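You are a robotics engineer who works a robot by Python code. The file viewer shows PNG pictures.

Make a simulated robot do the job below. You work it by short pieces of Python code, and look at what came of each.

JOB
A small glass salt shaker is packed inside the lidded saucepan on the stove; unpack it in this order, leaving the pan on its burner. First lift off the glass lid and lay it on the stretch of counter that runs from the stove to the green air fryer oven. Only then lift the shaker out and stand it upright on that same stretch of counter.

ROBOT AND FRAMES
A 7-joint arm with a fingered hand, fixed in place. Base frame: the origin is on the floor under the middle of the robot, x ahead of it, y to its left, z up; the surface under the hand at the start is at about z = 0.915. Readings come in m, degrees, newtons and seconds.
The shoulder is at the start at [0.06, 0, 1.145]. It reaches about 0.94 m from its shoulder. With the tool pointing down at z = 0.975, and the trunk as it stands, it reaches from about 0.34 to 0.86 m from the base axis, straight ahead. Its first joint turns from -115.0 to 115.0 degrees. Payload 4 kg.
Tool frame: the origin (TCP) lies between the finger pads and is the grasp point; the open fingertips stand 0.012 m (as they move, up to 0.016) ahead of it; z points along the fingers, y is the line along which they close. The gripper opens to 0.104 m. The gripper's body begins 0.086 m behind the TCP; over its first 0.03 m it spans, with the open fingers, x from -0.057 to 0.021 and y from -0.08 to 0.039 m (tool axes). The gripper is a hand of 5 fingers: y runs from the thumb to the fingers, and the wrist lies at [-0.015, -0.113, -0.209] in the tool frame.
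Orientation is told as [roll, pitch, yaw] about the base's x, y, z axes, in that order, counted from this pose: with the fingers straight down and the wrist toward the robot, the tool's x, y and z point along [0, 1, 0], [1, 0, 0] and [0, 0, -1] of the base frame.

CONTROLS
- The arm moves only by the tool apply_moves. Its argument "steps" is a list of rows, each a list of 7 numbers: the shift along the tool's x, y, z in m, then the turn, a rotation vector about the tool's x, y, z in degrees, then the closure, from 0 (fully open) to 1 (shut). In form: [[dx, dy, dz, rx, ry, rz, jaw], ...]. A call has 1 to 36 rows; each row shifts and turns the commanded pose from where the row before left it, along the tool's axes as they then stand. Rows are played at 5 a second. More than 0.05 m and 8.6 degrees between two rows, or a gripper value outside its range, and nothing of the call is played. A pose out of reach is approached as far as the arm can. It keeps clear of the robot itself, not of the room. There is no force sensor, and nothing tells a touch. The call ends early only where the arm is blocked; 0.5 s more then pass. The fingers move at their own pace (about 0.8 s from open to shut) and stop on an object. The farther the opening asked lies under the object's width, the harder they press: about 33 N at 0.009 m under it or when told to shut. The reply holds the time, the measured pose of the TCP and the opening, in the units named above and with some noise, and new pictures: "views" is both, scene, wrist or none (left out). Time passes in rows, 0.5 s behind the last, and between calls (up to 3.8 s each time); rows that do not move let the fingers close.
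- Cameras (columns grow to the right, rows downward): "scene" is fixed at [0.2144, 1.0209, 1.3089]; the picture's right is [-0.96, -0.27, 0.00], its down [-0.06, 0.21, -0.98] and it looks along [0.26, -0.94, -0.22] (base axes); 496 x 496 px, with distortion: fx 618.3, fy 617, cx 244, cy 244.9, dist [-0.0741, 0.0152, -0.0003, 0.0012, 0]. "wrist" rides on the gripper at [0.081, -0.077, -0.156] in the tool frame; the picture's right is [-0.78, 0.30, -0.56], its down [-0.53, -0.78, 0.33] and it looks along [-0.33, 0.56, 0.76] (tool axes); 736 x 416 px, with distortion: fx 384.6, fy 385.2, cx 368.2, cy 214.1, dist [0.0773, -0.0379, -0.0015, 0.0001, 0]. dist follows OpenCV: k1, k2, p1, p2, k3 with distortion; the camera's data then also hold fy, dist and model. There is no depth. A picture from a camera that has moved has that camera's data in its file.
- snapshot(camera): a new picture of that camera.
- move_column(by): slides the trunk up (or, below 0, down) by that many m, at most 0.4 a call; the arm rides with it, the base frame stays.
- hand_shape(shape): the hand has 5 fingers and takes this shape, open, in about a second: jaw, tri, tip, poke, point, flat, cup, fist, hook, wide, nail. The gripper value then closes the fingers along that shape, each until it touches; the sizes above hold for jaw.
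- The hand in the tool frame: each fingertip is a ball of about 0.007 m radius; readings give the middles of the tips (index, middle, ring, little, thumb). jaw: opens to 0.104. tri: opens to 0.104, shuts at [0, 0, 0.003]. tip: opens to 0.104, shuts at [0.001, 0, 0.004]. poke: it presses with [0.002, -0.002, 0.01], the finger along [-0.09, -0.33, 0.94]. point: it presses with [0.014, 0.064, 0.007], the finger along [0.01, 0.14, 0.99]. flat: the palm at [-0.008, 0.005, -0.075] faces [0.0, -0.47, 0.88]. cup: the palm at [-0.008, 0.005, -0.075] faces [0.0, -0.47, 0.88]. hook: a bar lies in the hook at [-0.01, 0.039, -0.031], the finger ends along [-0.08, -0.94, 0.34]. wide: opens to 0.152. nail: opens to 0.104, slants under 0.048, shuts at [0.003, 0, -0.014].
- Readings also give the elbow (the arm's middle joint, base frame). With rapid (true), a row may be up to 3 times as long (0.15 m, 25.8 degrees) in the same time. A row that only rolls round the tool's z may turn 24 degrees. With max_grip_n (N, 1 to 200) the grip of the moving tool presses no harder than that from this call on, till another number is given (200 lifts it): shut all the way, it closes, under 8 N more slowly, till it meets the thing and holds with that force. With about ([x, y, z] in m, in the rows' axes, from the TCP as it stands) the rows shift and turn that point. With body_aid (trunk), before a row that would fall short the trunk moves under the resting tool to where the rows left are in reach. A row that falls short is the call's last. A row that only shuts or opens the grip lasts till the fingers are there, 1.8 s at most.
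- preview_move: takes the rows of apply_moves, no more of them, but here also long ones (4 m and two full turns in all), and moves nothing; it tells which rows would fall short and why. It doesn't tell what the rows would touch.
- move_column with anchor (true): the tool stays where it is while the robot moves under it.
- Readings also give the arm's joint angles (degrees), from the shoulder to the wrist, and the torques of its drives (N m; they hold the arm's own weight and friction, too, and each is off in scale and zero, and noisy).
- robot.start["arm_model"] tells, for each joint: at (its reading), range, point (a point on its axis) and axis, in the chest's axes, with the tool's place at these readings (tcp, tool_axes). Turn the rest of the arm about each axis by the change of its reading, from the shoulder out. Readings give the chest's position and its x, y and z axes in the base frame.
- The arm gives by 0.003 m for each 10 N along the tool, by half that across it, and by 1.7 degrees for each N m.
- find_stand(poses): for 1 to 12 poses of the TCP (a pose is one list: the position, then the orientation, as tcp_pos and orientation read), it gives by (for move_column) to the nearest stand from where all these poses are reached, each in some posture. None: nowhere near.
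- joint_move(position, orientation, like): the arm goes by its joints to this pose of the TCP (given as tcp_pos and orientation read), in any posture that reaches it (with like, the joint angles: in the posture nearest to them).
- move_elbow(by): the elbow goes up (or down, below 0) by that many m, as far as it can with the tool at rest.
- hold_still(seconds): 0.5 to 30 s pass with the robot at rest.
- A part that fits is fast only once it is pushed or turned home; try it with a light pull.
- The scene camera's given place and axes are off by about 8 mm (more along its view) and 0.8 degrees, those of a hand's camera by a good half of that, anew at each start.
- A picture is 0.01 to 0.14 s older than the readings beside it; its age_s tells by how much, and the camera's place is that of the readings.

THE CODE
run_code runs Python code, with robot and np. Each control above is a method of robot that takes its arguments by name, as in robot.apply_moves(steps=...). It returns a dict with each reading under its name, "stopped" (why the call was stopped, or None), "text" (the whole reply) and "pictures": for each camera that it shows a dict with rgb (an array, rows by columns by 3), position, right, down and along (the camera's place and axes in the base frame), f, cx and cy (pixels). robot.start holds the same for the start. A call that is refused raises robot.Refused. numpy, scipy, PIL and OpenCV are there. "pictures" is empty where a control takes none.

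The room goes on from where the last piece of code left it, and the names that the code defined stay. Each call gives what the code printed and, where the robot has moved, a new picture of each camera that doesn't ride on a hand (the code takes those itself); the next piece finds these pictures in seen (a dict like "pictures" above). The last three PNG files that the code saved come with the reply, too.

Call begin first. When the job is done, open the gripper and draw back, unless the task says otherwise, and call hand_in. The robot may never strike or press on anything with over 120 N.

Request:
begin()

```text
The code runs in /workdir/runs/start0.
time: 0.0
tcp_pos: [0.459, 0.1511, 1.2291]
orientation: [-0.1, 0.0, 0.0]
grip_width: 0.1035
shape: jaw
fingertips: [[0.0064, 0.0585, 0.0027], [-0.0105, 0.0589, 0.0035], [-0.0286, 0.058, 0.0], [-0.042, 0.0567, -0.0185], [0.0003, -0.0591, 0.002]]
joint angles: [-1.7, -5.3, 22.1, 104.0, -16.8, 47.8, 31.9]
joint torques: [0.46, -6.62, -0.66, -7.78, -0.38, -0.71, 0.02]
elbow: [0.0271, -0.0007, 1.4928]
trunk travel left (down, up): [-0.725, 0.265]
chest position: [-0.0003, 0.0017, 1.1442]
chest axes: [[1.0, 0.0, -0.0006], [0.0, 1.0, -0.0009], [0.0006, 0.0009, 1.0]]
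at 0 s; pictures: scene
```

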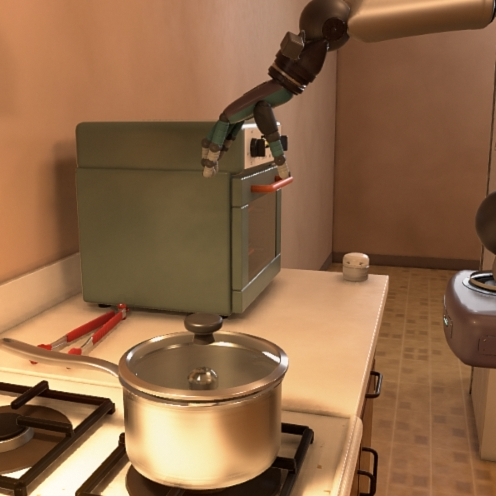

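```python
from PIL import Image
import cv2, json
print({k:v for k,v in robot.start.items() if k not in ('pictures','text')})
r=robot.snapshot(camera='wrist')
p=r['pictures']['wrist']
print({k:v for k,v in p.items() if k!='rgb'})
Image.fromarray(p['rgb']).save('w.png')
s=robot.start['pictures']['scene']
print({k:v for k,v in s.items() if k!='rgb'})
Image.fromarray(s['rgb']).resize((1240,1240),Image.LANCZOS).save('s.png')
```

```text
{'stopped': None, 'time': 0.0, 'tcp_pos': [0.459, 0.1511, 1.2291], 'orientation': [-0.1, 0.0, 0.0], 'grip_width': 0.1035, 'shape': 'jaw', 'fingertips': [[0.0064, 0.0585, 0.0027], [-0.0105, 0.0589, 0.0035], [-0.0286, 0.058, 0.0], [-0.042, 0.0567, -0.0185], [0.0003, -0.0591, 0.002]], 'joint angles': [-1.7, -5.3, 22.1, 104.0, -16.8, 47.8, 31.9], 'joint torques': [0.46, -6.62, -0.66, -7.78, -0.38, -0.71, 0.02], 'elbow': [0.0271, -0.0007, 1.4928], 'trunk travel left (down, up)': [-0.725, 0.265], 'chest position': [-0.0003, 0.0017, 1.1442], 'chest axes': [[1.0, 0.0, -0.0006], [0.0, 1.0, -0.0009], [0.0006, 0.0009, 1.0]], 'arm_model': {'at': [-1.67, -5.25, 22.07, 104.01, -16.79, 47.76, 31.89], 'range': [[-112.0, 112.0], [-18.0, 155.0], [-147.0, 147.0], [2.0, 152.0], [-164.0, 164.0], [-115.0, 115.0], [-172.0, 172.0]], 'point': [[0.0594, -0.001, -0.0999], [0.0593, -0.0011, 0.0001], [0.0496, -0.0015, 0.1047], [0.0271, -0.0023, 0.3487], [0.1286, 0.0415, 0.331], [0.3444, 0.1346, 0.2934], [0.3866, 0.1347, 0.2375]], 'axis': [[0.0006, 0.0009, -1.0], [-0.0292, 0.9996, 0.0009], [-0.0921, -0.0036, 0.9957], [-0.401, 0.9155, -0.0338], [0.9066, 0.3913, -0.1578], [-0.4218, 0.8493, -0.3174], [0.6022, 0.0008, -0.7983]], 'slides': [False, False, False, False, False, False, False], 'tcp': [0.458, 0.1498, 0.0843], 'tool_axes': [[0.0, 1.0, 0.001], [1.0, 0.0, 0.0005], [0.0005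, 0.001, -1.0]]}}
{'position': array([0.3816, 0.2328, 1.3851]), 'right': array([ 0.2966, -0.7753,  0.5576]), 'down': array([-0.7768, -0.5355, -0.3314]), 'along': array([ 0.5555, -0.3348, -0.7611]), 'f': 384.6, 'cx': 368.2, 'cy': 214.1, 'fy': 385.2, 'dist': array([ 0.0773, -0.0379, -0.0015,  0.0001,  0.    ]), 'model': 'radial', 'age_s': 0.034}
{'position': array([0.2144, 1.0209, 1.3089]), 'right': array([-0.9629, -0.2699,  0.    ]), 'down': array([-0.059 ,  0.2106, -0.9758]), 'along': array([ 0.2633, -0.9396, -0.2188]), 'f': 618.3, 'cx': 244.0, 'cy': 244.9, 'fy': 617.0, 'dist': array([-0.0741,  0.0152, -0.0003,  0.0012,  0.    ]), 'model': 'radial', 'age_s': 0.042}
at 0 s; pictures: w.png, s.png
```

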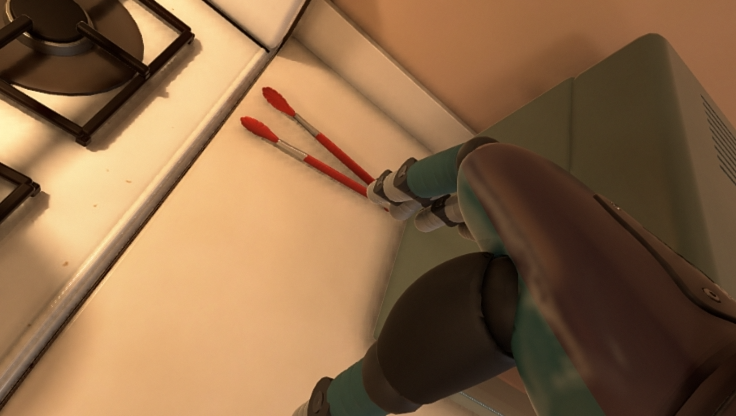

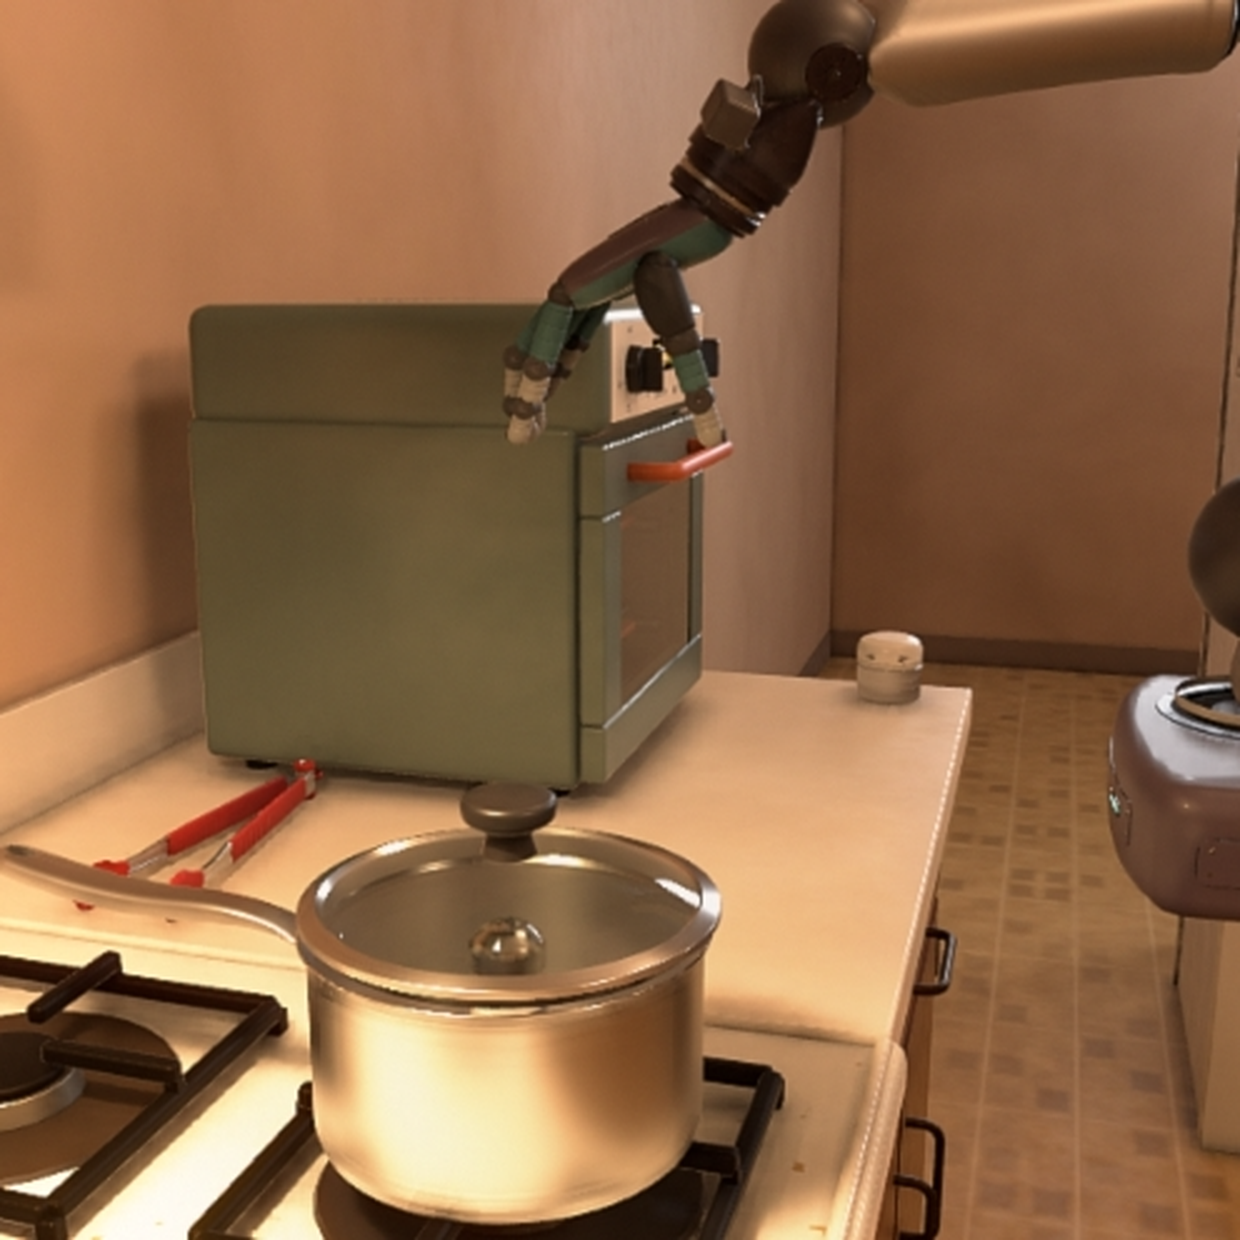

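```python
from scipy.spatial.transform import Rotation as Rot
R0=np.array([[0,1,0],[1,0,0],[0,0,-1.]]).T
def ori2R(o): return Rot.from_euler('xyz',o,degrees=True).as_matrix()@R0
def R2ori(R): return Rot.from_matrix(R@R0.T).as_euler('xyz',degrees=True)
def K(p): return np.array([[p['f'],0,p['cx']],[0,p.get('fy',p['f']),p['cy']],[0,0,1.]])
def Rc(p): return np.array([p['right'],p['down'],p['along']]).T
def ray(p,uv):
    n=cv2.undistortPoints(np.array([[uv]],float),K(p),np.array(p['dist'],float))[0,0]
    d=Rc(p)@np.array([n[0],n[1],1.]); return np.array(p['position']),d/np.linalg.norm(d)
def onz(p,uv,z):
    o,d=ray(p,uv); return o+d*(z-o[2])/d[2]
def proj(p,X):
    X=np.atleast_2d(np.array(X,float)); Xc=(X-np.array(p['position']))@Rc(p)
    return cv2.projectPoints(Xc,np.zeros(3),np.zeros(3),K(p),np.array(p['dist'],float))[0][:,0]
def tri(obs):
    A=np.zeros((3,3));b=np.zeros(3);rs=[]
    for p,uv in obs:
        o,d=ray(p,uv);M=np.eye(3)-np.outer(d,d);A+=M;b+=M@o;rs.append((o,M))
    X=np.linalg.solve(A,b);return X,[round(float(np.linalg.norm(M@(X-o))),4) for o,M in rs]
np.set_printoptions(precision=4,suppress=True)
S0=s;W0=p
for n,uv in dict(tongA=(271,93),tongB=(248,123),stove_edge1=(270,55),stove_edge2=(10,400),fry_bl=(405,225),fry_fl=(375,340),back1=(292,40),back2=(430,150)).items(): print(n,onz(W0,uv,0.915))
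for n,uv in dict(fry_bl=(85,305),fry_fl=(235,319),ctr_front=(358,416),ctr_far=(388,276),tong_end=(122,315),stove_e=(0,368),timer=(355,281)).items(): print(n,onz(S0,uv,0.915))
for z in (1.05,1.08,1.1,1.12): print(z,onz(S0,(203.5,320),z))
print(proj(S0,[[0.459+.0585,0.1511+.006,1.2291-.003],[0.459-.059,0.1511,1.2291-.002]])*2.5)
```

```text
tongA [0.8075 0.2475 0.915 ]
tongB [0.736  0.2492 0.915 ]
stove_edge1 [0.8699 0.2802 0.915 ]
stove_edge2 [0.3573 0.2697 0.915 ]
fry_bl [ 0.7499 -0.0452  0.915 ]
fry_fl [ 0.5504 -0.0531  0.915 ]
back1 [0.9298 0.2679 0.915 ]
back2 [ 0.939  -0.0492  0.915 ]
fry_bl [ 0.8492 -0.0426  0.915 ]
fry_fl [ 0.5311 -0.0459  0.915 ]
ctr_front [0.2689 0.275  0.915 ]
ctr_far [ 0.2662 -0.4361  0.915 ]
tong_end [ 0.7482 -0.0076  0.915 ]
stove_e [0.8172 0.2752 0.915 ]
timer [ 0.338  -0.3716  0.915 ]
1.05 [0.4591 0.334  1.05  ]
1.08 [0.4308 0.4136 1.08  ]
1.1 [0.4119 0.4666 1.1   ]
1.12 [0.393  0.5197 1.12  ]
[[510.4189 410.756 ]
 [707.9068 413.0463]]
at 0 s; pictures: none, as the robot has not moved
```

```python
state=dict(robot.start); jaw=0.0
def upd(r):
    global state
    state=r; return r
def show(r=None):
    r=r or state
    print('t',r['time'],'pos',r['tcp_pos'],'ori',r['orientation'],'w',r['grip_width'],'stop',r['stopped'],'q',r['joint angles'],'elbow',r['elbow'])
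cmd=dict(p=np.array(state['tcp_pos']),R=ori2R([0,0,0]))
def mkrows(p0,Ra,p1,Rb,j0,j1,step=0.03,astep=6):
    p0=np.array(p0,float);p1=np.array(p1,float)
    rv=Rot.from_matrix(Ra.T@Rb).as_rotvec()
    n=int(max(1,np.ceil(np.linalg.norm(p1-p0)/step-1e-6),np.ceil(np.degrees(np.linalg.norm(rv))/astep-1e-6)))
    rows=[];R=Ra.copy()
    for i in range(n):
        d=R.T@(p1-p0)/n
        rows.append([*map(float,d),*map(float,np.degrees(rv)/n),float(j0+(j1-j0)*(i+1)/n)])
        R=R@Rot.from_rotvec(rv/n).as_matrix()
    return rows
def go(p=None,ori=None,j=None,step=0.03,astep=6,views='none',pre=False,**kw):
    global jaw
    p0=np.array(state['tcp_pos']);Ra=ori2R(state['orientation'])
    p1=p0 if p is None else np.array(p,float)
    Rb=Ra if ori is None else (ori2R(ori) if np.ndim(ori)==1 else ori)
    j1=jaw if j is None else j
    rows=mkrows(p0,Ra,p1,Rb,jaw,j1,step,astep)
    if pre:
        r=robot.preview_move(steps=rows[:36]);print(r['text']);return r
    for i in range(0,len(rows),36):
        r=upd(robot.apply_moves(steps=rows[i:i+36],views=views,**kw))
        if r['stopped']: break
    jaw=j1;show();return r
def snap(name=None,cam='wrist',scale=2):
    p=robot.snapshot(camera=cam)['pictures'][cam]
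    if name:
        im=Image.fromarray(p['rgb']);im.resize((int(im.width*scale),int(im.height*scale)),Image.LANCZOS).save(name)
    return p
go([0.36,0.44,1.25],[0,0,0])
W1=snap('w1.png')
```

```text
t 3.5 pos [0.359, 0.441, 1.2484] ori [-0.1, 0.1, 0.0] w 0.1035 stop None q [-37.6, 22.6, 41.3, 74.3, -51.1, 81.0, 80.6] elbow [0.1655, 0.0806, 1.468]
at 3 s; pictures: scene, w1.png
```

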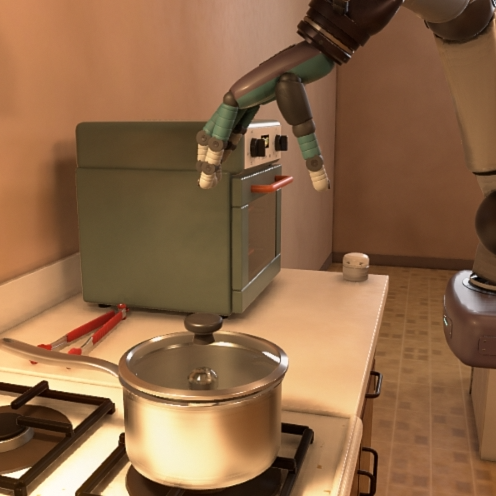

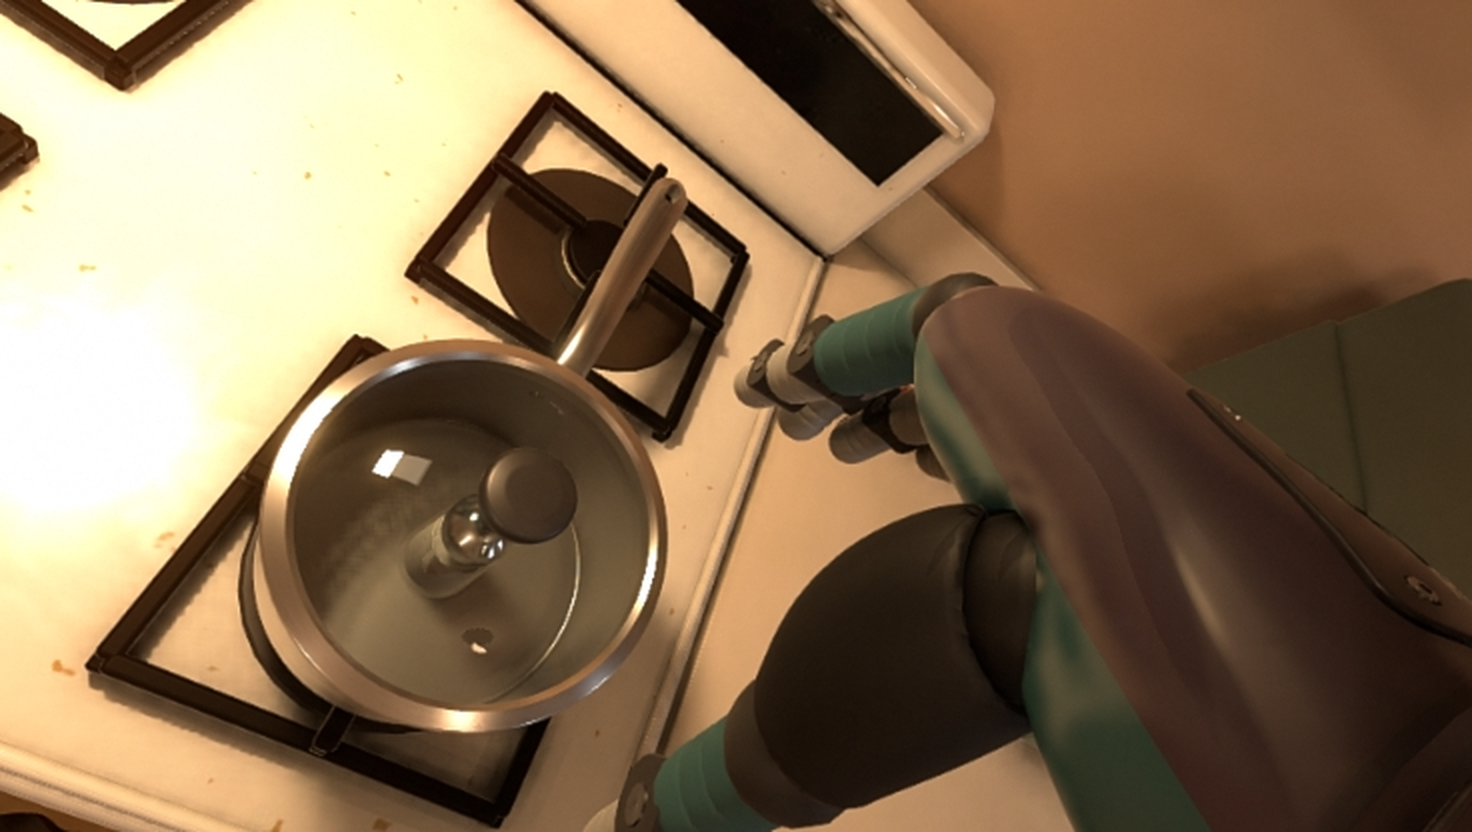

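```python
print(tri([(W1,(529/2,493/2)),(S0,(203.5,320))]))
print(tri([(W1,(474/2,530/2)),(S0,(202.7,376))]))
go([0.36,0.36,1.2],[0,0,0]); W2=snap('w2.png')
go([0.44,0.46,1.2],[0,0,0]); W3=snap('w3.png')
```

```text
(array([0.4135, 0.4649, 1.0996]), [0.001, 0.001])
(array([0.4121, 0.4683, 1.0395]), [0.0011, 0.0011])
t 4.7 pos [0.36, 0.3593, 1.1997] ori [0.0, 0.1, 0.0] w 0.1035 stop None q [-26.6, 10.3, 39.9, 95.3, -44.1, 66.0, 79.8] elbow [0.1169, 0.0261, 1.4898]
t 7.0 pos [0.4403, 0.4614, 1.2028] ori [0.4, -0.1, -0.1] w 0.1035 stop None q [-36.2, 32.7, 38.2, 67.9, -55.8, 74.9, 77.7] elbow [0.2156, 0.1105, 1.4395]
at 7 s; pictures: scene, w2.png, w3.png
```

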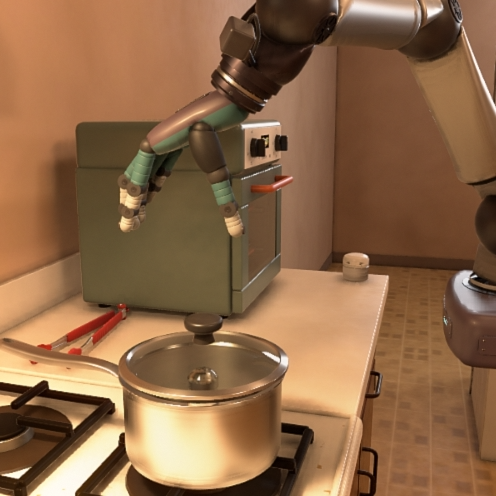

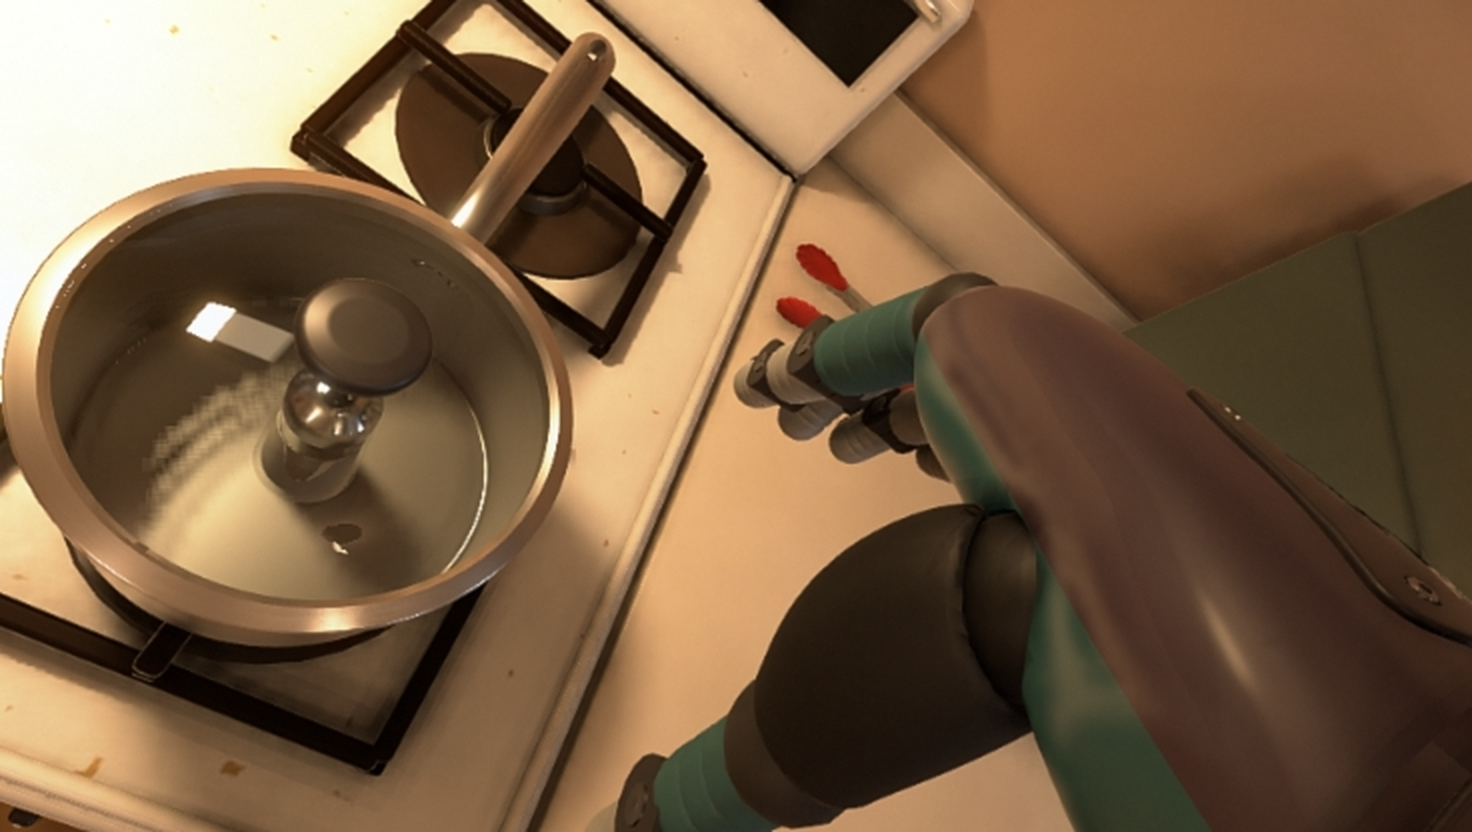

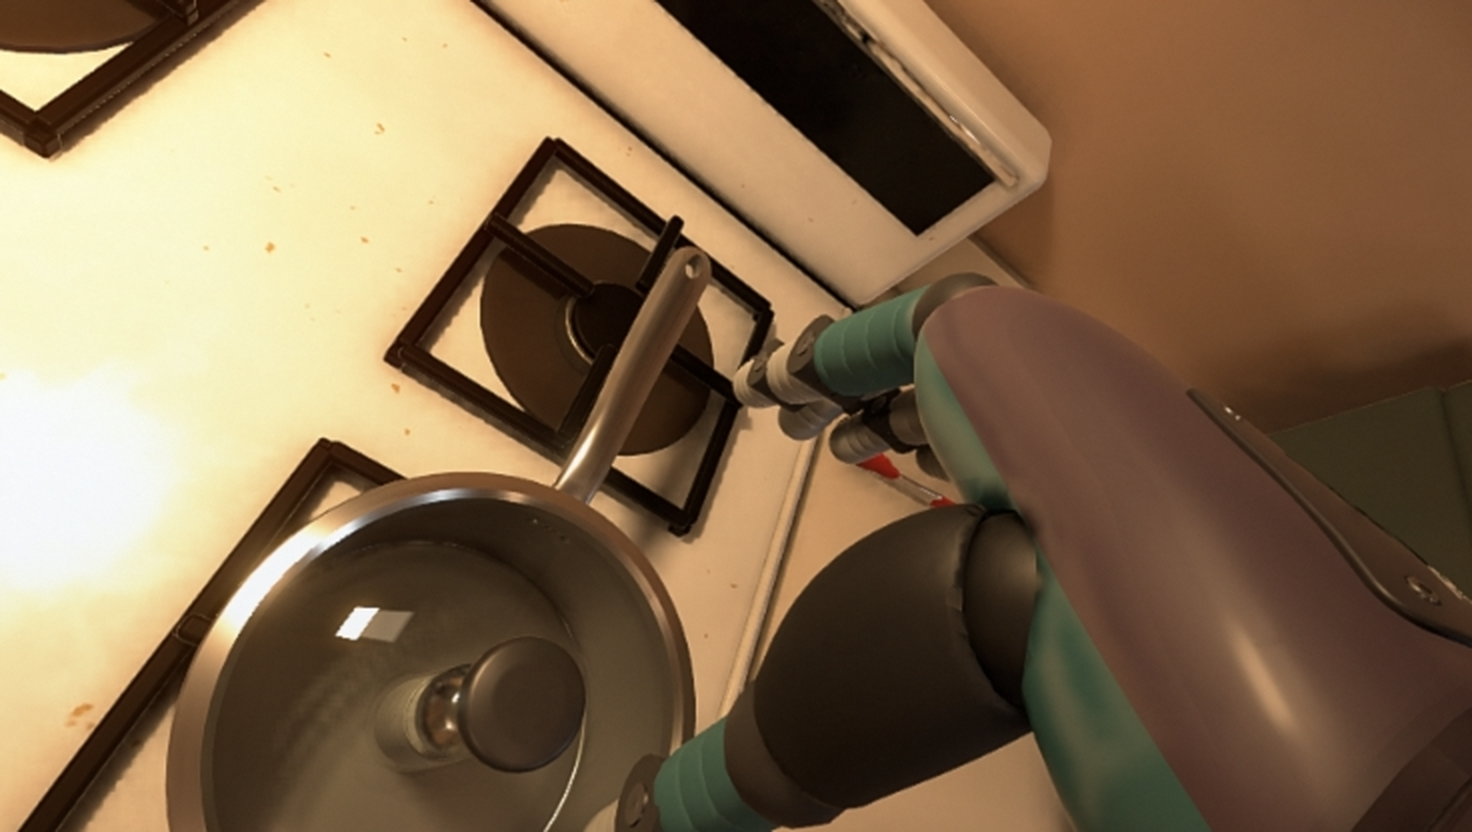

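```python
def h(u,v,s=2): return ((u+.5)/s-.5,(v+.5)/s-.5)
print('knob',tri([(W1,h(529,494)),(W2,h(363,336)),(W3,h(521,704))]))
print('handle hole',tri([(W1,h(673,197)),(W2,h(595,53)),(W3,h(691,268))]))
print('stove corner',tri([(W1,h(826,259)),(W2,h(797,178)),(W3,h(856,308))]))
print('crumb',tri([(W1,h(711,487)),(W2,h(656,411)),(W3,h(734,586))]))
print('tongA',tri([(W0,(266,89)),(W2,h(802,247))]))
from scipy.optimize import least_squares
def fitcircle(obs,x0):
    def res(x):
        out=[]
        for p,pts in obs:
            for uv in pts:
                X=onz(p,uv,x[2]);out.append(np.linalg.norm(X[:2]-x[:2])-x[3])
        return out
    r=least_squares(res,x0);return r.x,np.abs(r.fun).max()
rim=[(W1,[h(*a) for a in [(450,339),(667,540),(470,730),(259,520),(330,386),(600,388),(610,680),(320,668)]]),
     (W2,[h(*a) for a in [(260,168),(573,420),(300,645),(3,370),(100,217),(480,243),(500,566),(90,560)]]),
     (W3,[h(*a) for a in [(460,473),(695,720),(166,770),(620,533),(270,560)]])]
print(fitcircle(rim,[.41,.465,1.06,.09]))
kn=[(W1,[h(*a) for a in [(480,494),(577,497),(527,446),(530,543)]]),
    (W2,[h(*a) for a in [(294,330),(432,342),(360,278),(365,394)]]),
    (W3,[h(*a) for a in [(457,708),(585,700),(525,636),(520,772)]])]
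print(fitcircle(kn,[.41,.465,1.1,.02]))
Image.fromarray(seen['scene']['rgb'][290:420,130:280]).resize((1200,1040),Image.BICUBIC).save('s.png')
```

```text
knob (array([0.4127, 0.4656, 1.103 ]), [0.0001, 0.0002, 0.0002])
handle hole (array([0.6593, 0.4667, 1.0527]), [0.0012, 0.0003, 0.001])
stove corner (array([0.8689, 0.2838, 0.9227]), [0.0015, 0.0013, 0.0007])
crumb (array([0.5711, 0.3126, 0.9245]), [0.0002, 0.0005, 0.0006])
tongA (array([0.7968, 0.2558, 0.9274]), [0.0002, 0.0002])
(array([0.4132, 0.4648, 1.0597, 0.0895]), np.float64(0.0028863802412378847))
(array([0.4137, 0.465 , 1.1026, 0.0205]), np.float64(0.0006155353621837799))
at 7 s; pictures: s.png
```

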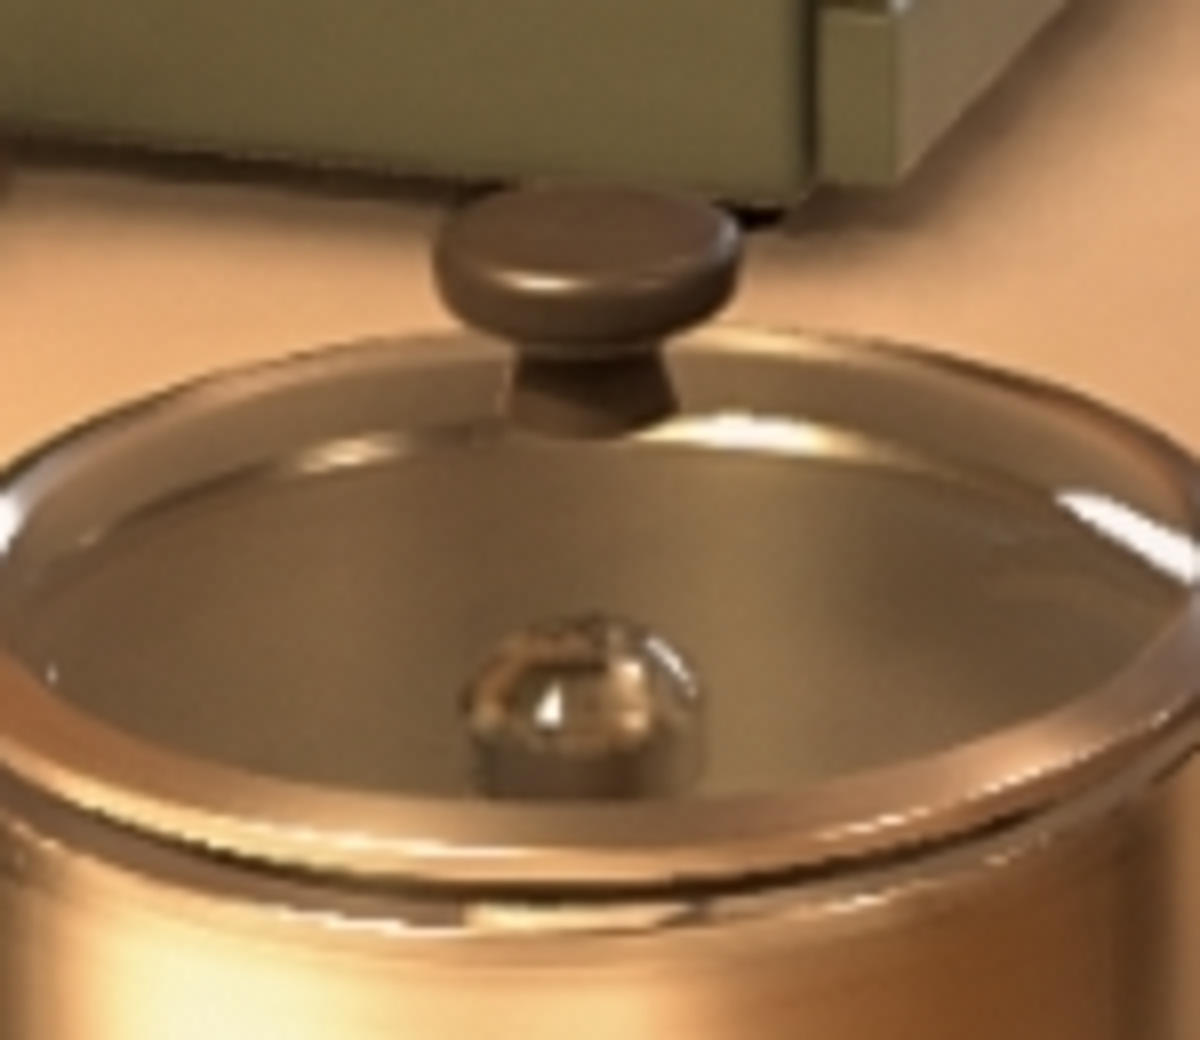

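```python
r=upd(robot.hand_shape(shape='tri'));print(r['fingertips'],r['grip_width'])
go([0.413,0.467,1.15],[0,0,0],j=0.25)
print(state['fingertips'])
def tipsW(r=None):
    r=r or state
    return np.array(r['tcp_pos'])+np.array(r['fingertips'])@ori2R(r['orientation']).T
def overlay(p,pts,name,scale=2,crop=None,col=(0,255,0)):
    im=p['rgb'];x0=y0=0
    if crop: x0,y0,x1,y1=crop;im=im[y0:y1,x0:x1]
    im=np.array(Image.fromarray(im).resize((int(im.shape[1]*scale),int(im.shape[0]*scale)),Image.BICUBIC))
    if len(pts):
      for u,v in proj(p,pts):
        if abs(u)<3000 and abs(v)<3000: cv2.circle(im,(int(round((u-x0+.5)*scale-.5)),int(round((v-y0+.5)*scale-.5))),3,col,-1)
    Image.fromarray(im).save(name)
W4=snap();overlay(W4,np.vstack([tipsW(),[[0.413,0.465,1.103]]]),'w.png')
S1=snap(cam='scene');overlay(S1,np.vstack([tipsW(),[[0.413,0.465,1.103]]]),'s.png',4,(80,150,340,420))
```

```text
[[0.0076, 0.0589, 0.0029], [-0.0087, 0.0591, 0.0043], [-0.0257, -0.0072, -0.0524], [-0.0359, -0.0087, -0.0558], [0.0003, -0.0591, 0.002]] 0.102
t 8.9 pos [0.4124, 0.4664, 1.1504] ori [-0.2, -0.4, 0.0] w 0.0769 stop None q [-38.8, 33.1, 36.4, 75.9, -57.8, 70.9, 86.0] elbow [0.2122, 0.1208, 1.4391]
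[[0.0086, 0.0454, 0.0034], [-0.0099, 0.0459, 0.0036], [-0.0249, -0.0063, -0.056], [-0.0364, -0.0085, -0.0624], [-0.0005, -0.0422, 0.0031]]
at 9 s; pictures: scene, w.png, s.png
```

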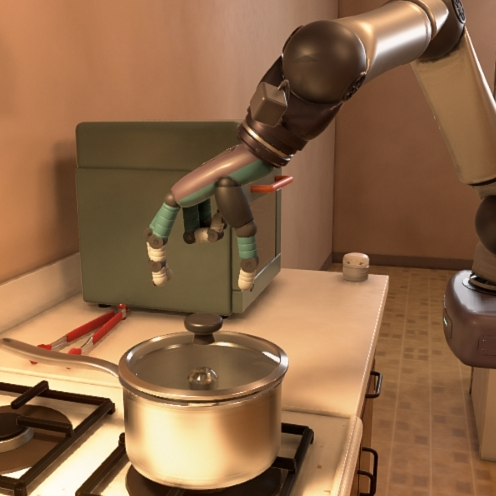

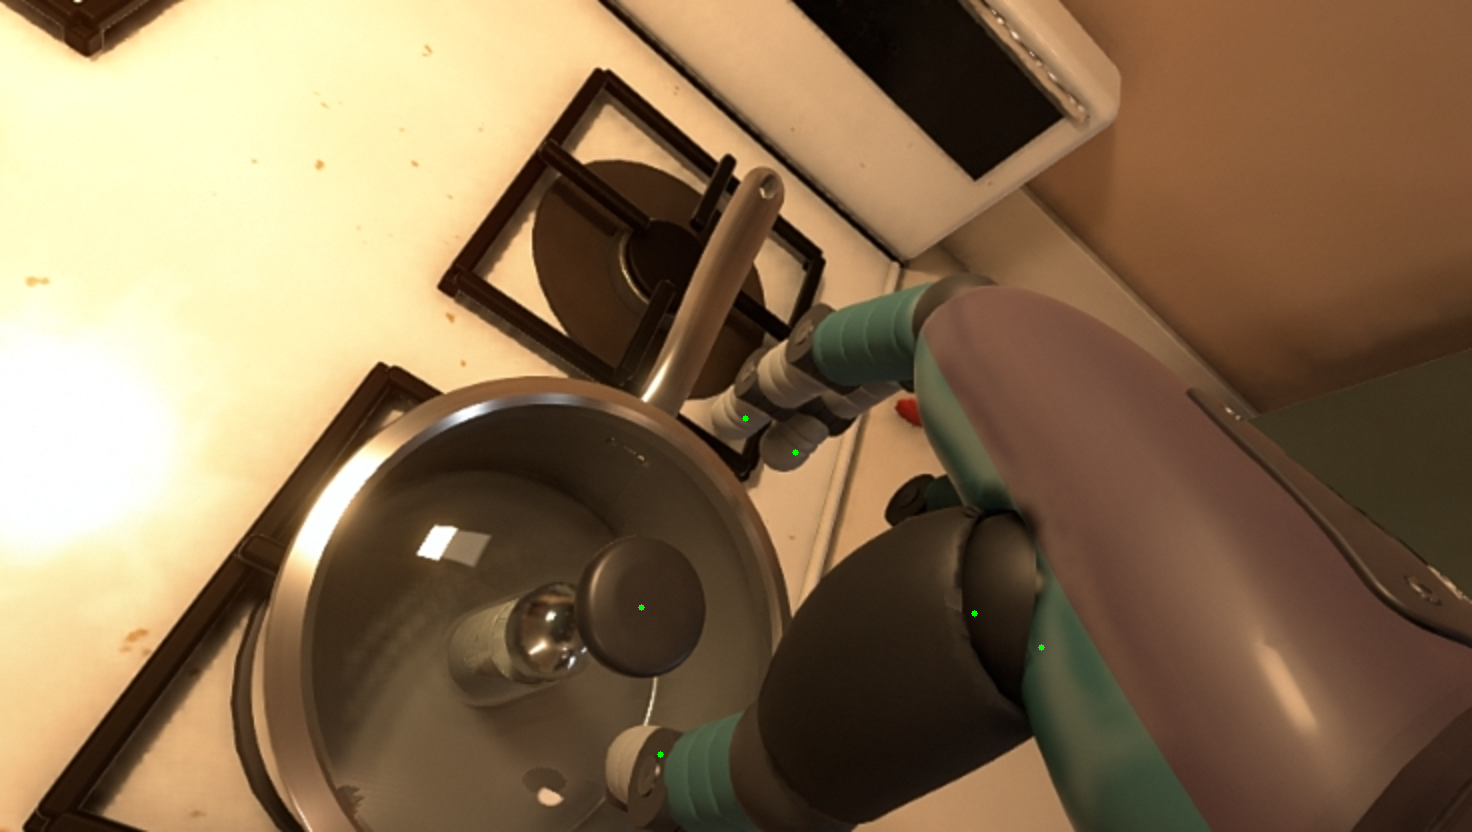

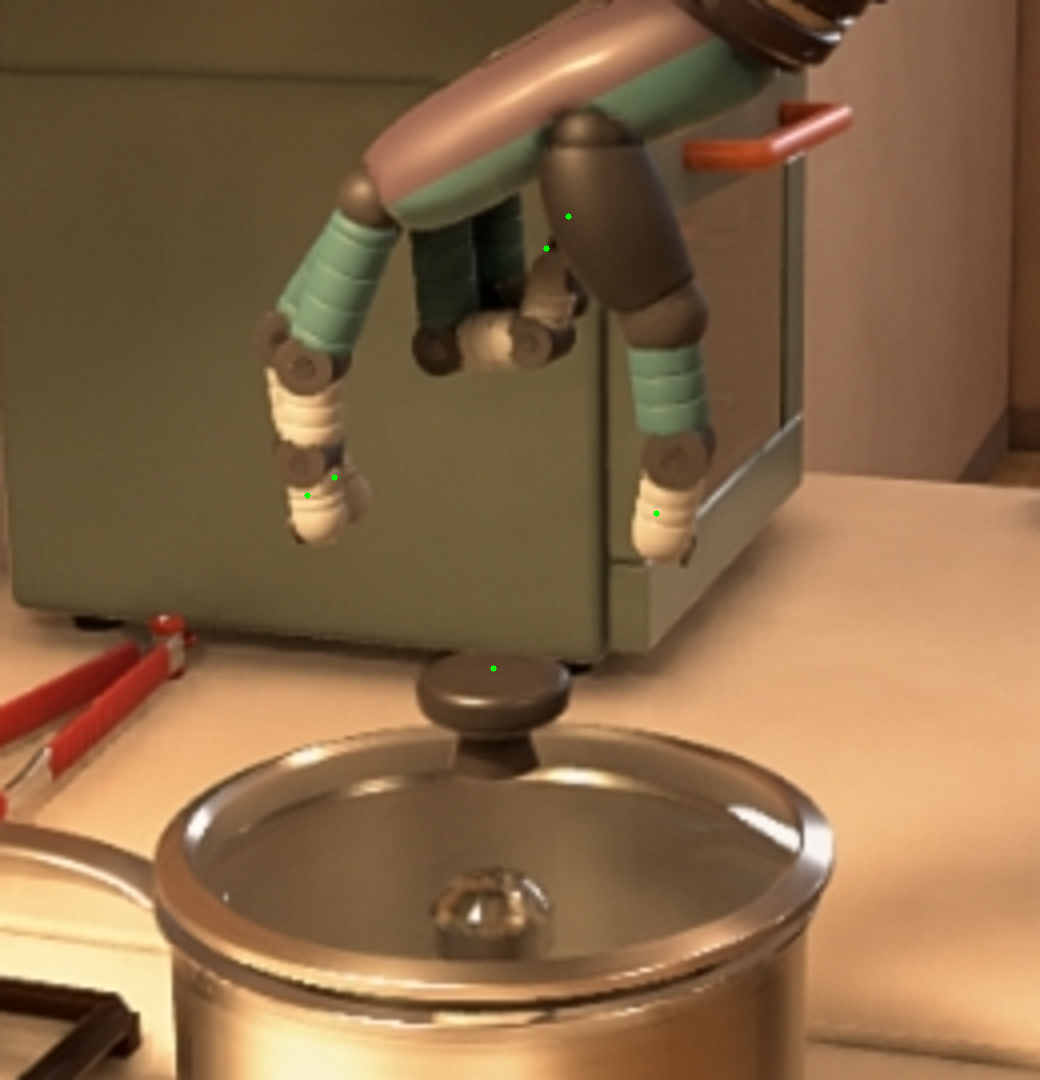

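```python
go([0.4145,0.463,1.102],[0,0,0],j=0.35,step=0.012)
print(state['fingertips'])
W5=snap();overlay(W5,np.vstack([tipsW(),[[0.413,0.465,1.103]]]),'w.png',4,(230,150,500,416))
S1=snap(cam='scene');overlay(S1,np.vstack([tipsW(),[[0.413,0.465,1.103]]]),'s.png',6,(110,230,300,420))
```

```text
t 10.6 pos [0.416, 0.4623, 1.1018] ori [0.0, 0.5, 0.1] w 0.0699 stop None q [-37.7, 35.5, 36.1, 80.7, -60.4, 65.9, 90.8] elbow [0.2207, 0.1257, 1.4276]
[[0.0091, 0.0403, 0.0043], [-0.009, 0.0412, 0.0045], [-0.0246, -0.0069, -0.055], [-0.0372, -0.0081, -0.0613], [0.0002, -0.0417, 0.0032]]
at 11 s; pictures: scene, w.png, s.png
```

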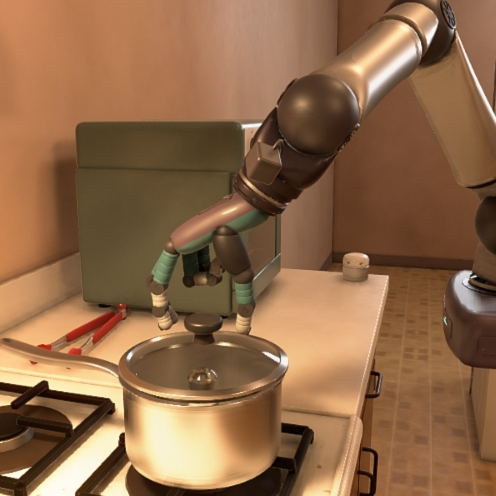

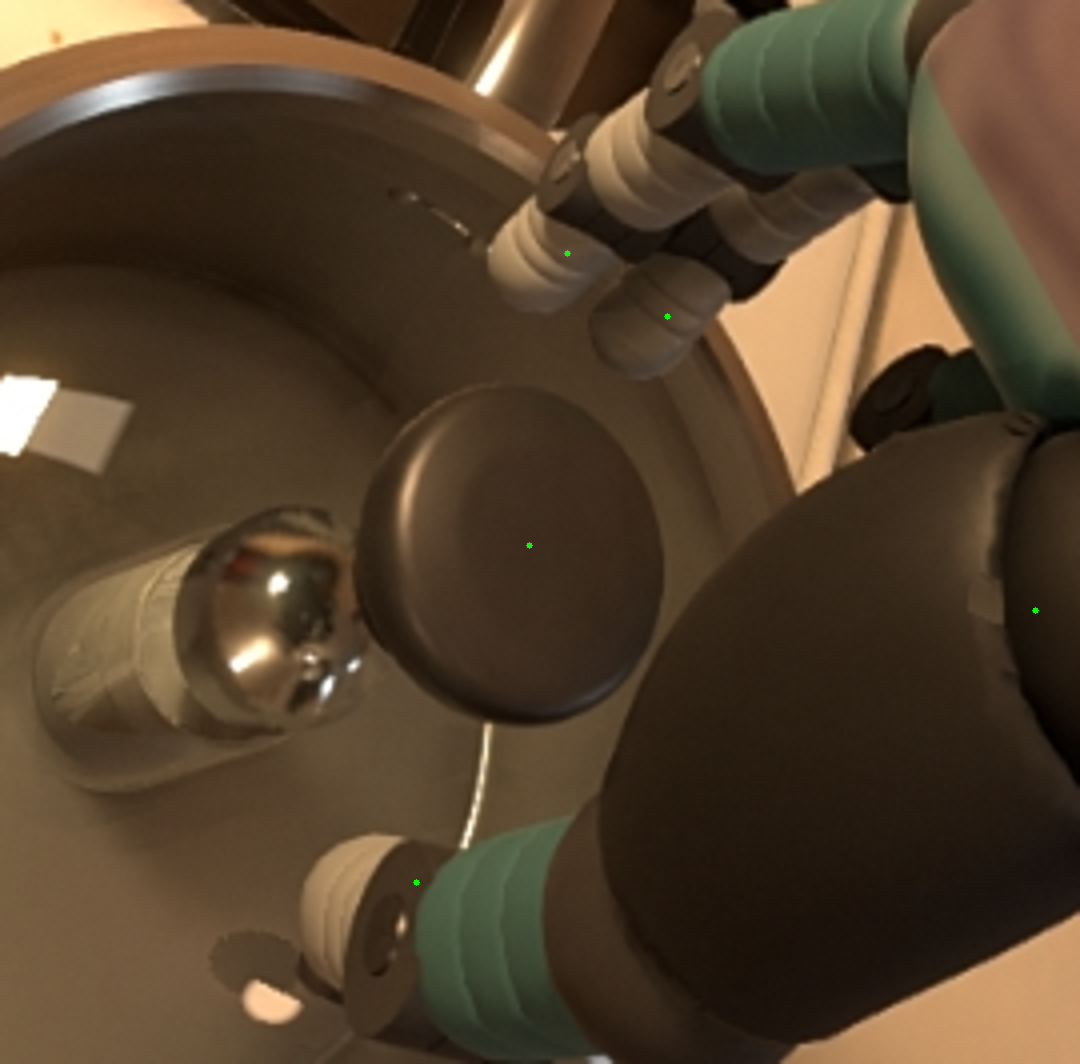

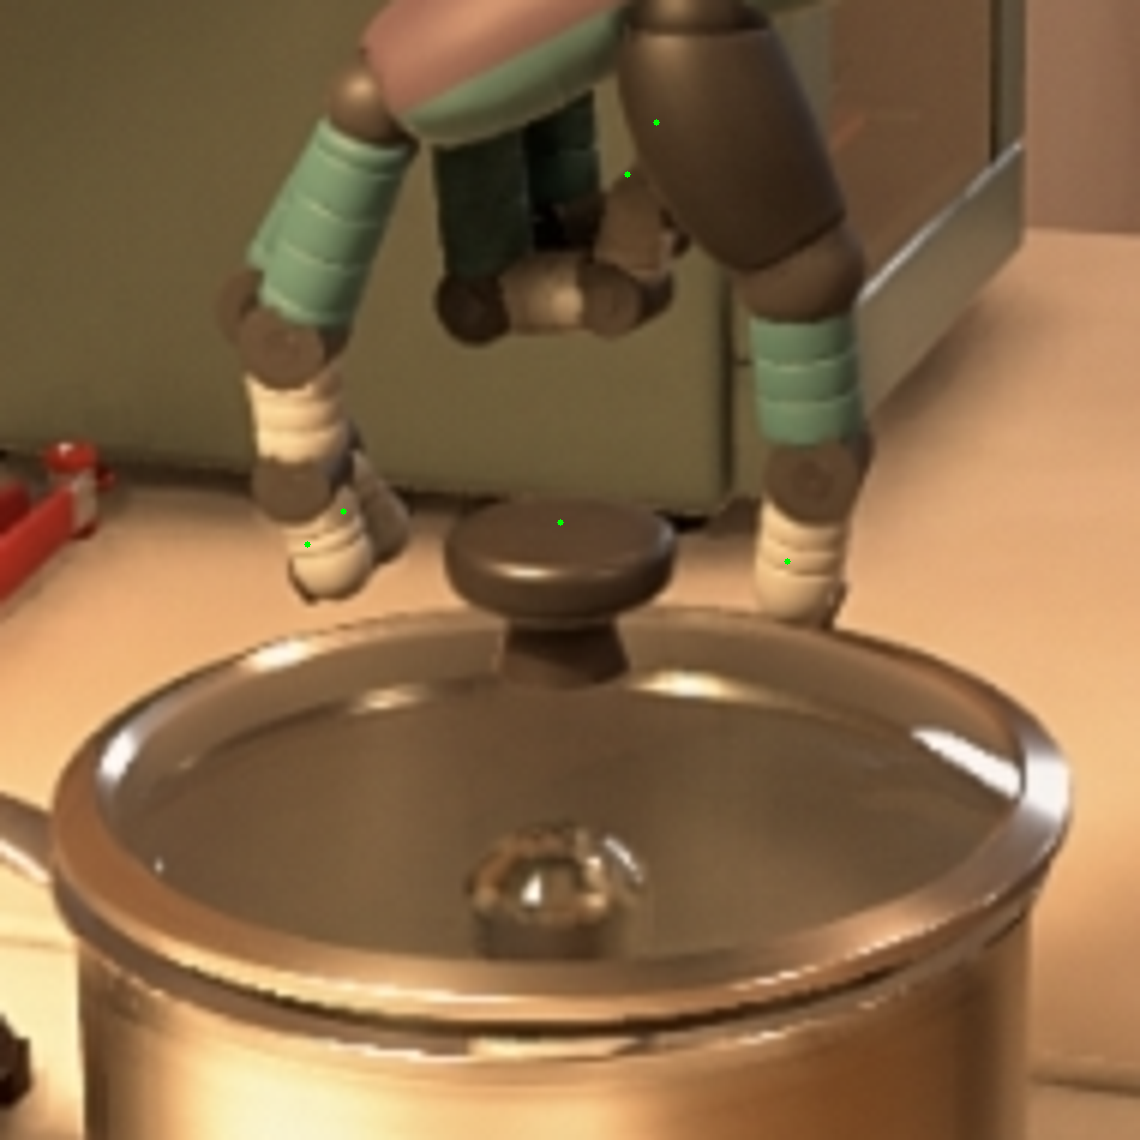

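```python
go([0.4165,0.462,1.097],[0,0,0],step=0.012)
go(j=0.5)
r=upd(robot.apply_moves(steps=[[0,0,0,0,0,0,1.0],[0,0,0,0,0,0,1.0]],max_grip_n=20));jaw=1.0;show()
print(state['fingertips'],state['joint torques'])
W5=snap();overlay(W5,tipsW(),'w.png',4,(230,150,500,416))
S1=snap(cam='scene');overlay(S1,tipsW(),'s.png',6,(110,230,300,420))
```

```text
t 11.2 pos [0.4156, 0.4622, 1.0979] ori [0.2, 0.1, 0.0] w 0.0702 stop None q [-37.9, 35.7, 35.7, 81.3, -61.1, 65.3, 91.7] elbow [0.2196, 0.1251, 1.4269]
t 12.5 pos [0.4156, 0.4621, 1.0978] ori [0.2, 0.1, 0.0] w 0.0505 stop None q [-37.9, 35.7, 35.6, 81.4, -61.1, 65.3, 91.7] elbow [0.2196, 0.1251, 1.4269]
t 14.9 pos [0.4156, 0.4612, 1.0957] ori [0.2, 0.1, 0.0] w 0.0296 stop None q [-37.9, 35.7, 35.6, 81.5, -61.2, 65.2, 91.8] elbow [0.2196, 0.1251, 1.4269]
[[0.0091, 0.0207, 0.0043], [-0.0092, 0.0228, 0.0034], [-0.0253, -0.0056, -0.0648], [-0.0371, -0.007, -0.0705], [-0.0001, -0.0228, 0.0027]] [0.4, -19.46, 2.29, -7.48, -1.12, -0.01, 0.04]
at 15 s; pictures: scene, w.png, s.png
```

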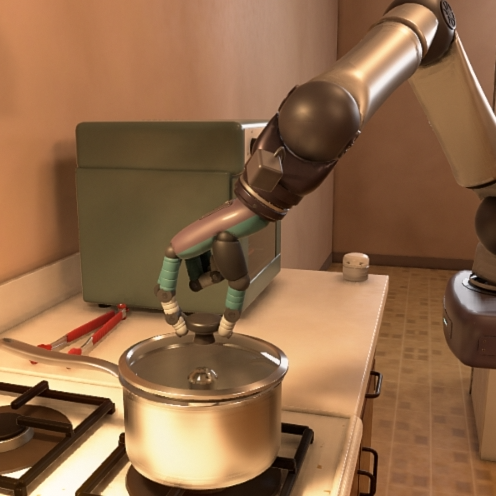

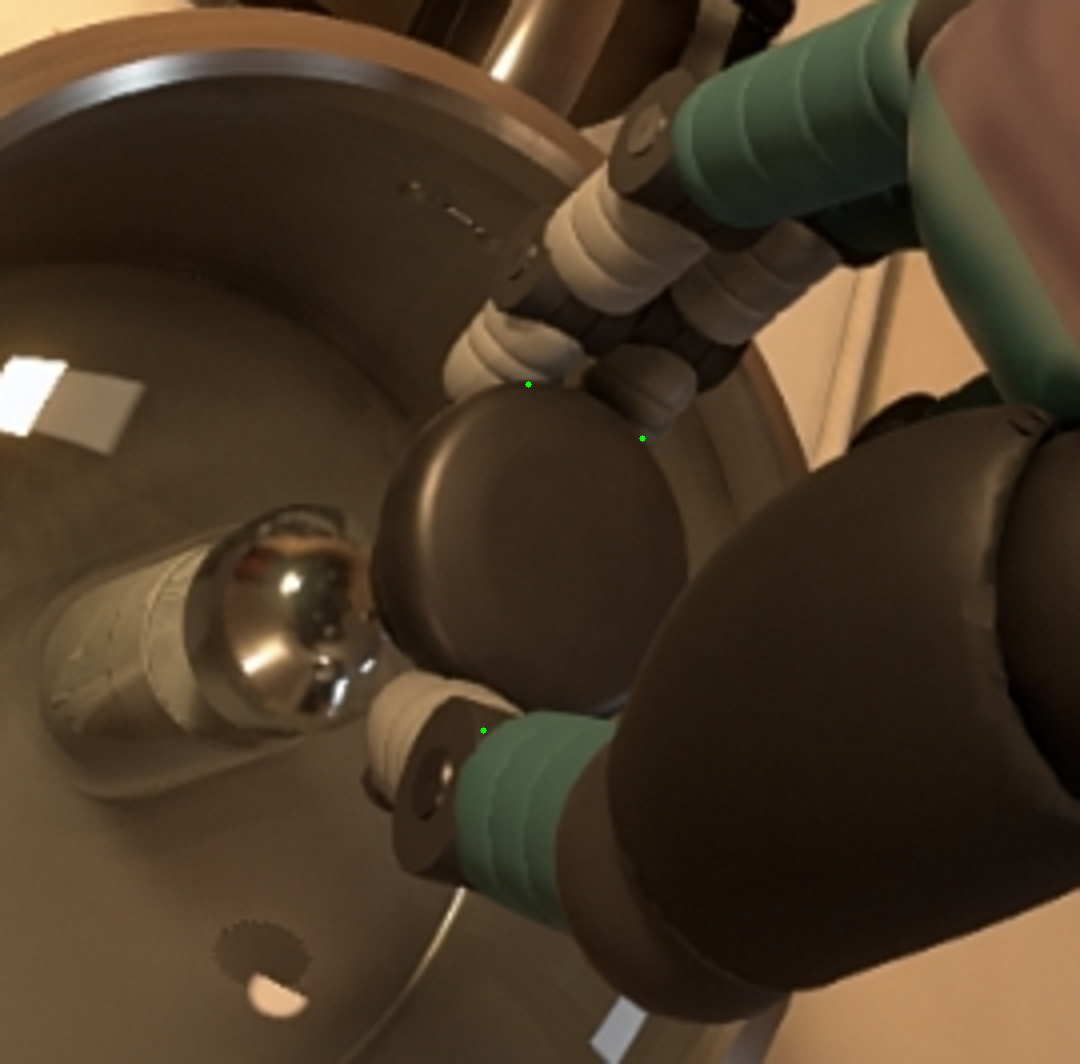

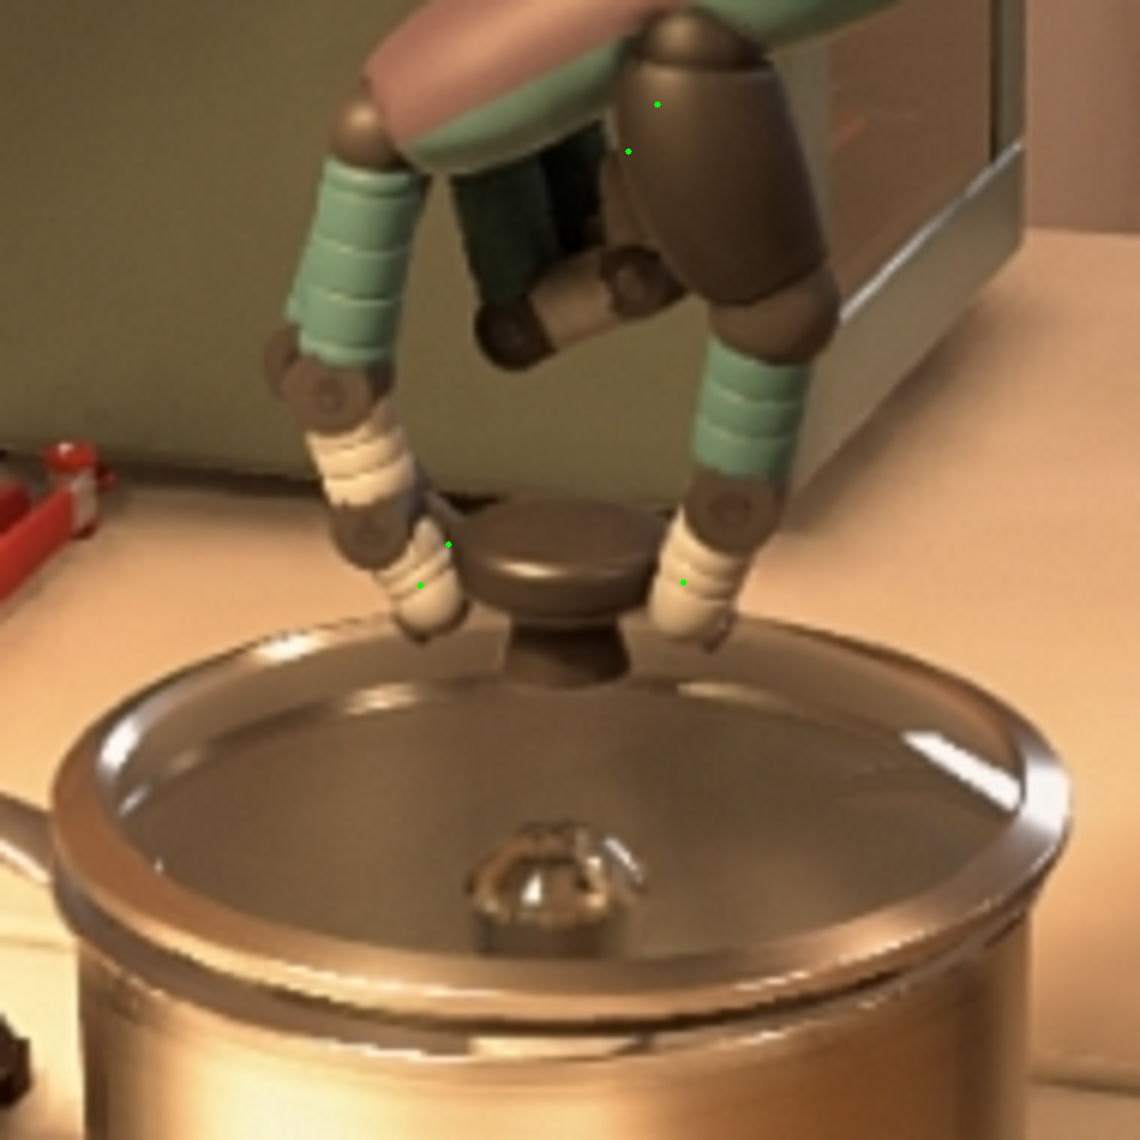

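```python
go([0.4156,0.4615,1.115],[0,0,0],step=0.005)
S1=snap(cam='scene');overlay(S1,[],'s0.png',4,(90,200,320,496))
go([0.4156,0.4615,1.16],[0,0,0],step=0.01)
print(state['fingertips'],state['joint torques'])
W5=snap('w.png')
S1=snap(cam='scene');overlay(S1,[],'s.png',4,(90,200,320,496))
```

```text
t 16.6 pos [0.4169, 0.4615, 1.1152] ori [-0.3, 0.0, 0.1] w 0.0296 stop None q [-38.0, 34.6, 36.0, 79.6, -59.8, 67.4, 89.3] elbow [0.2159, 0.1253, 1.4312]
t 18.1 pos [0.4145, 0.4609, 1.1607] ori [0.1, -0.2, 0.0] w 0.0295 stop None q [-37.8, 31.9, 36.9, 76.0, -56.9, 70.9, 84.9] elbow [0.2069, 0.1137, 1.4448]
[[0.0091, 0.0207, 0.0043], [-0.0092, 0.0228, 0.0034], [-0.0254, -0.0037, -0.0662], [-0.0373, -0.0061, -0.0701], [-0.0001, -0.0228, 0.0027]] [-0.04, -18.32, 2.11, -8.21, -1.11, -0.03, 0.0]
at 18 s; pictures: scene, s0.png, w.png, s.png
```

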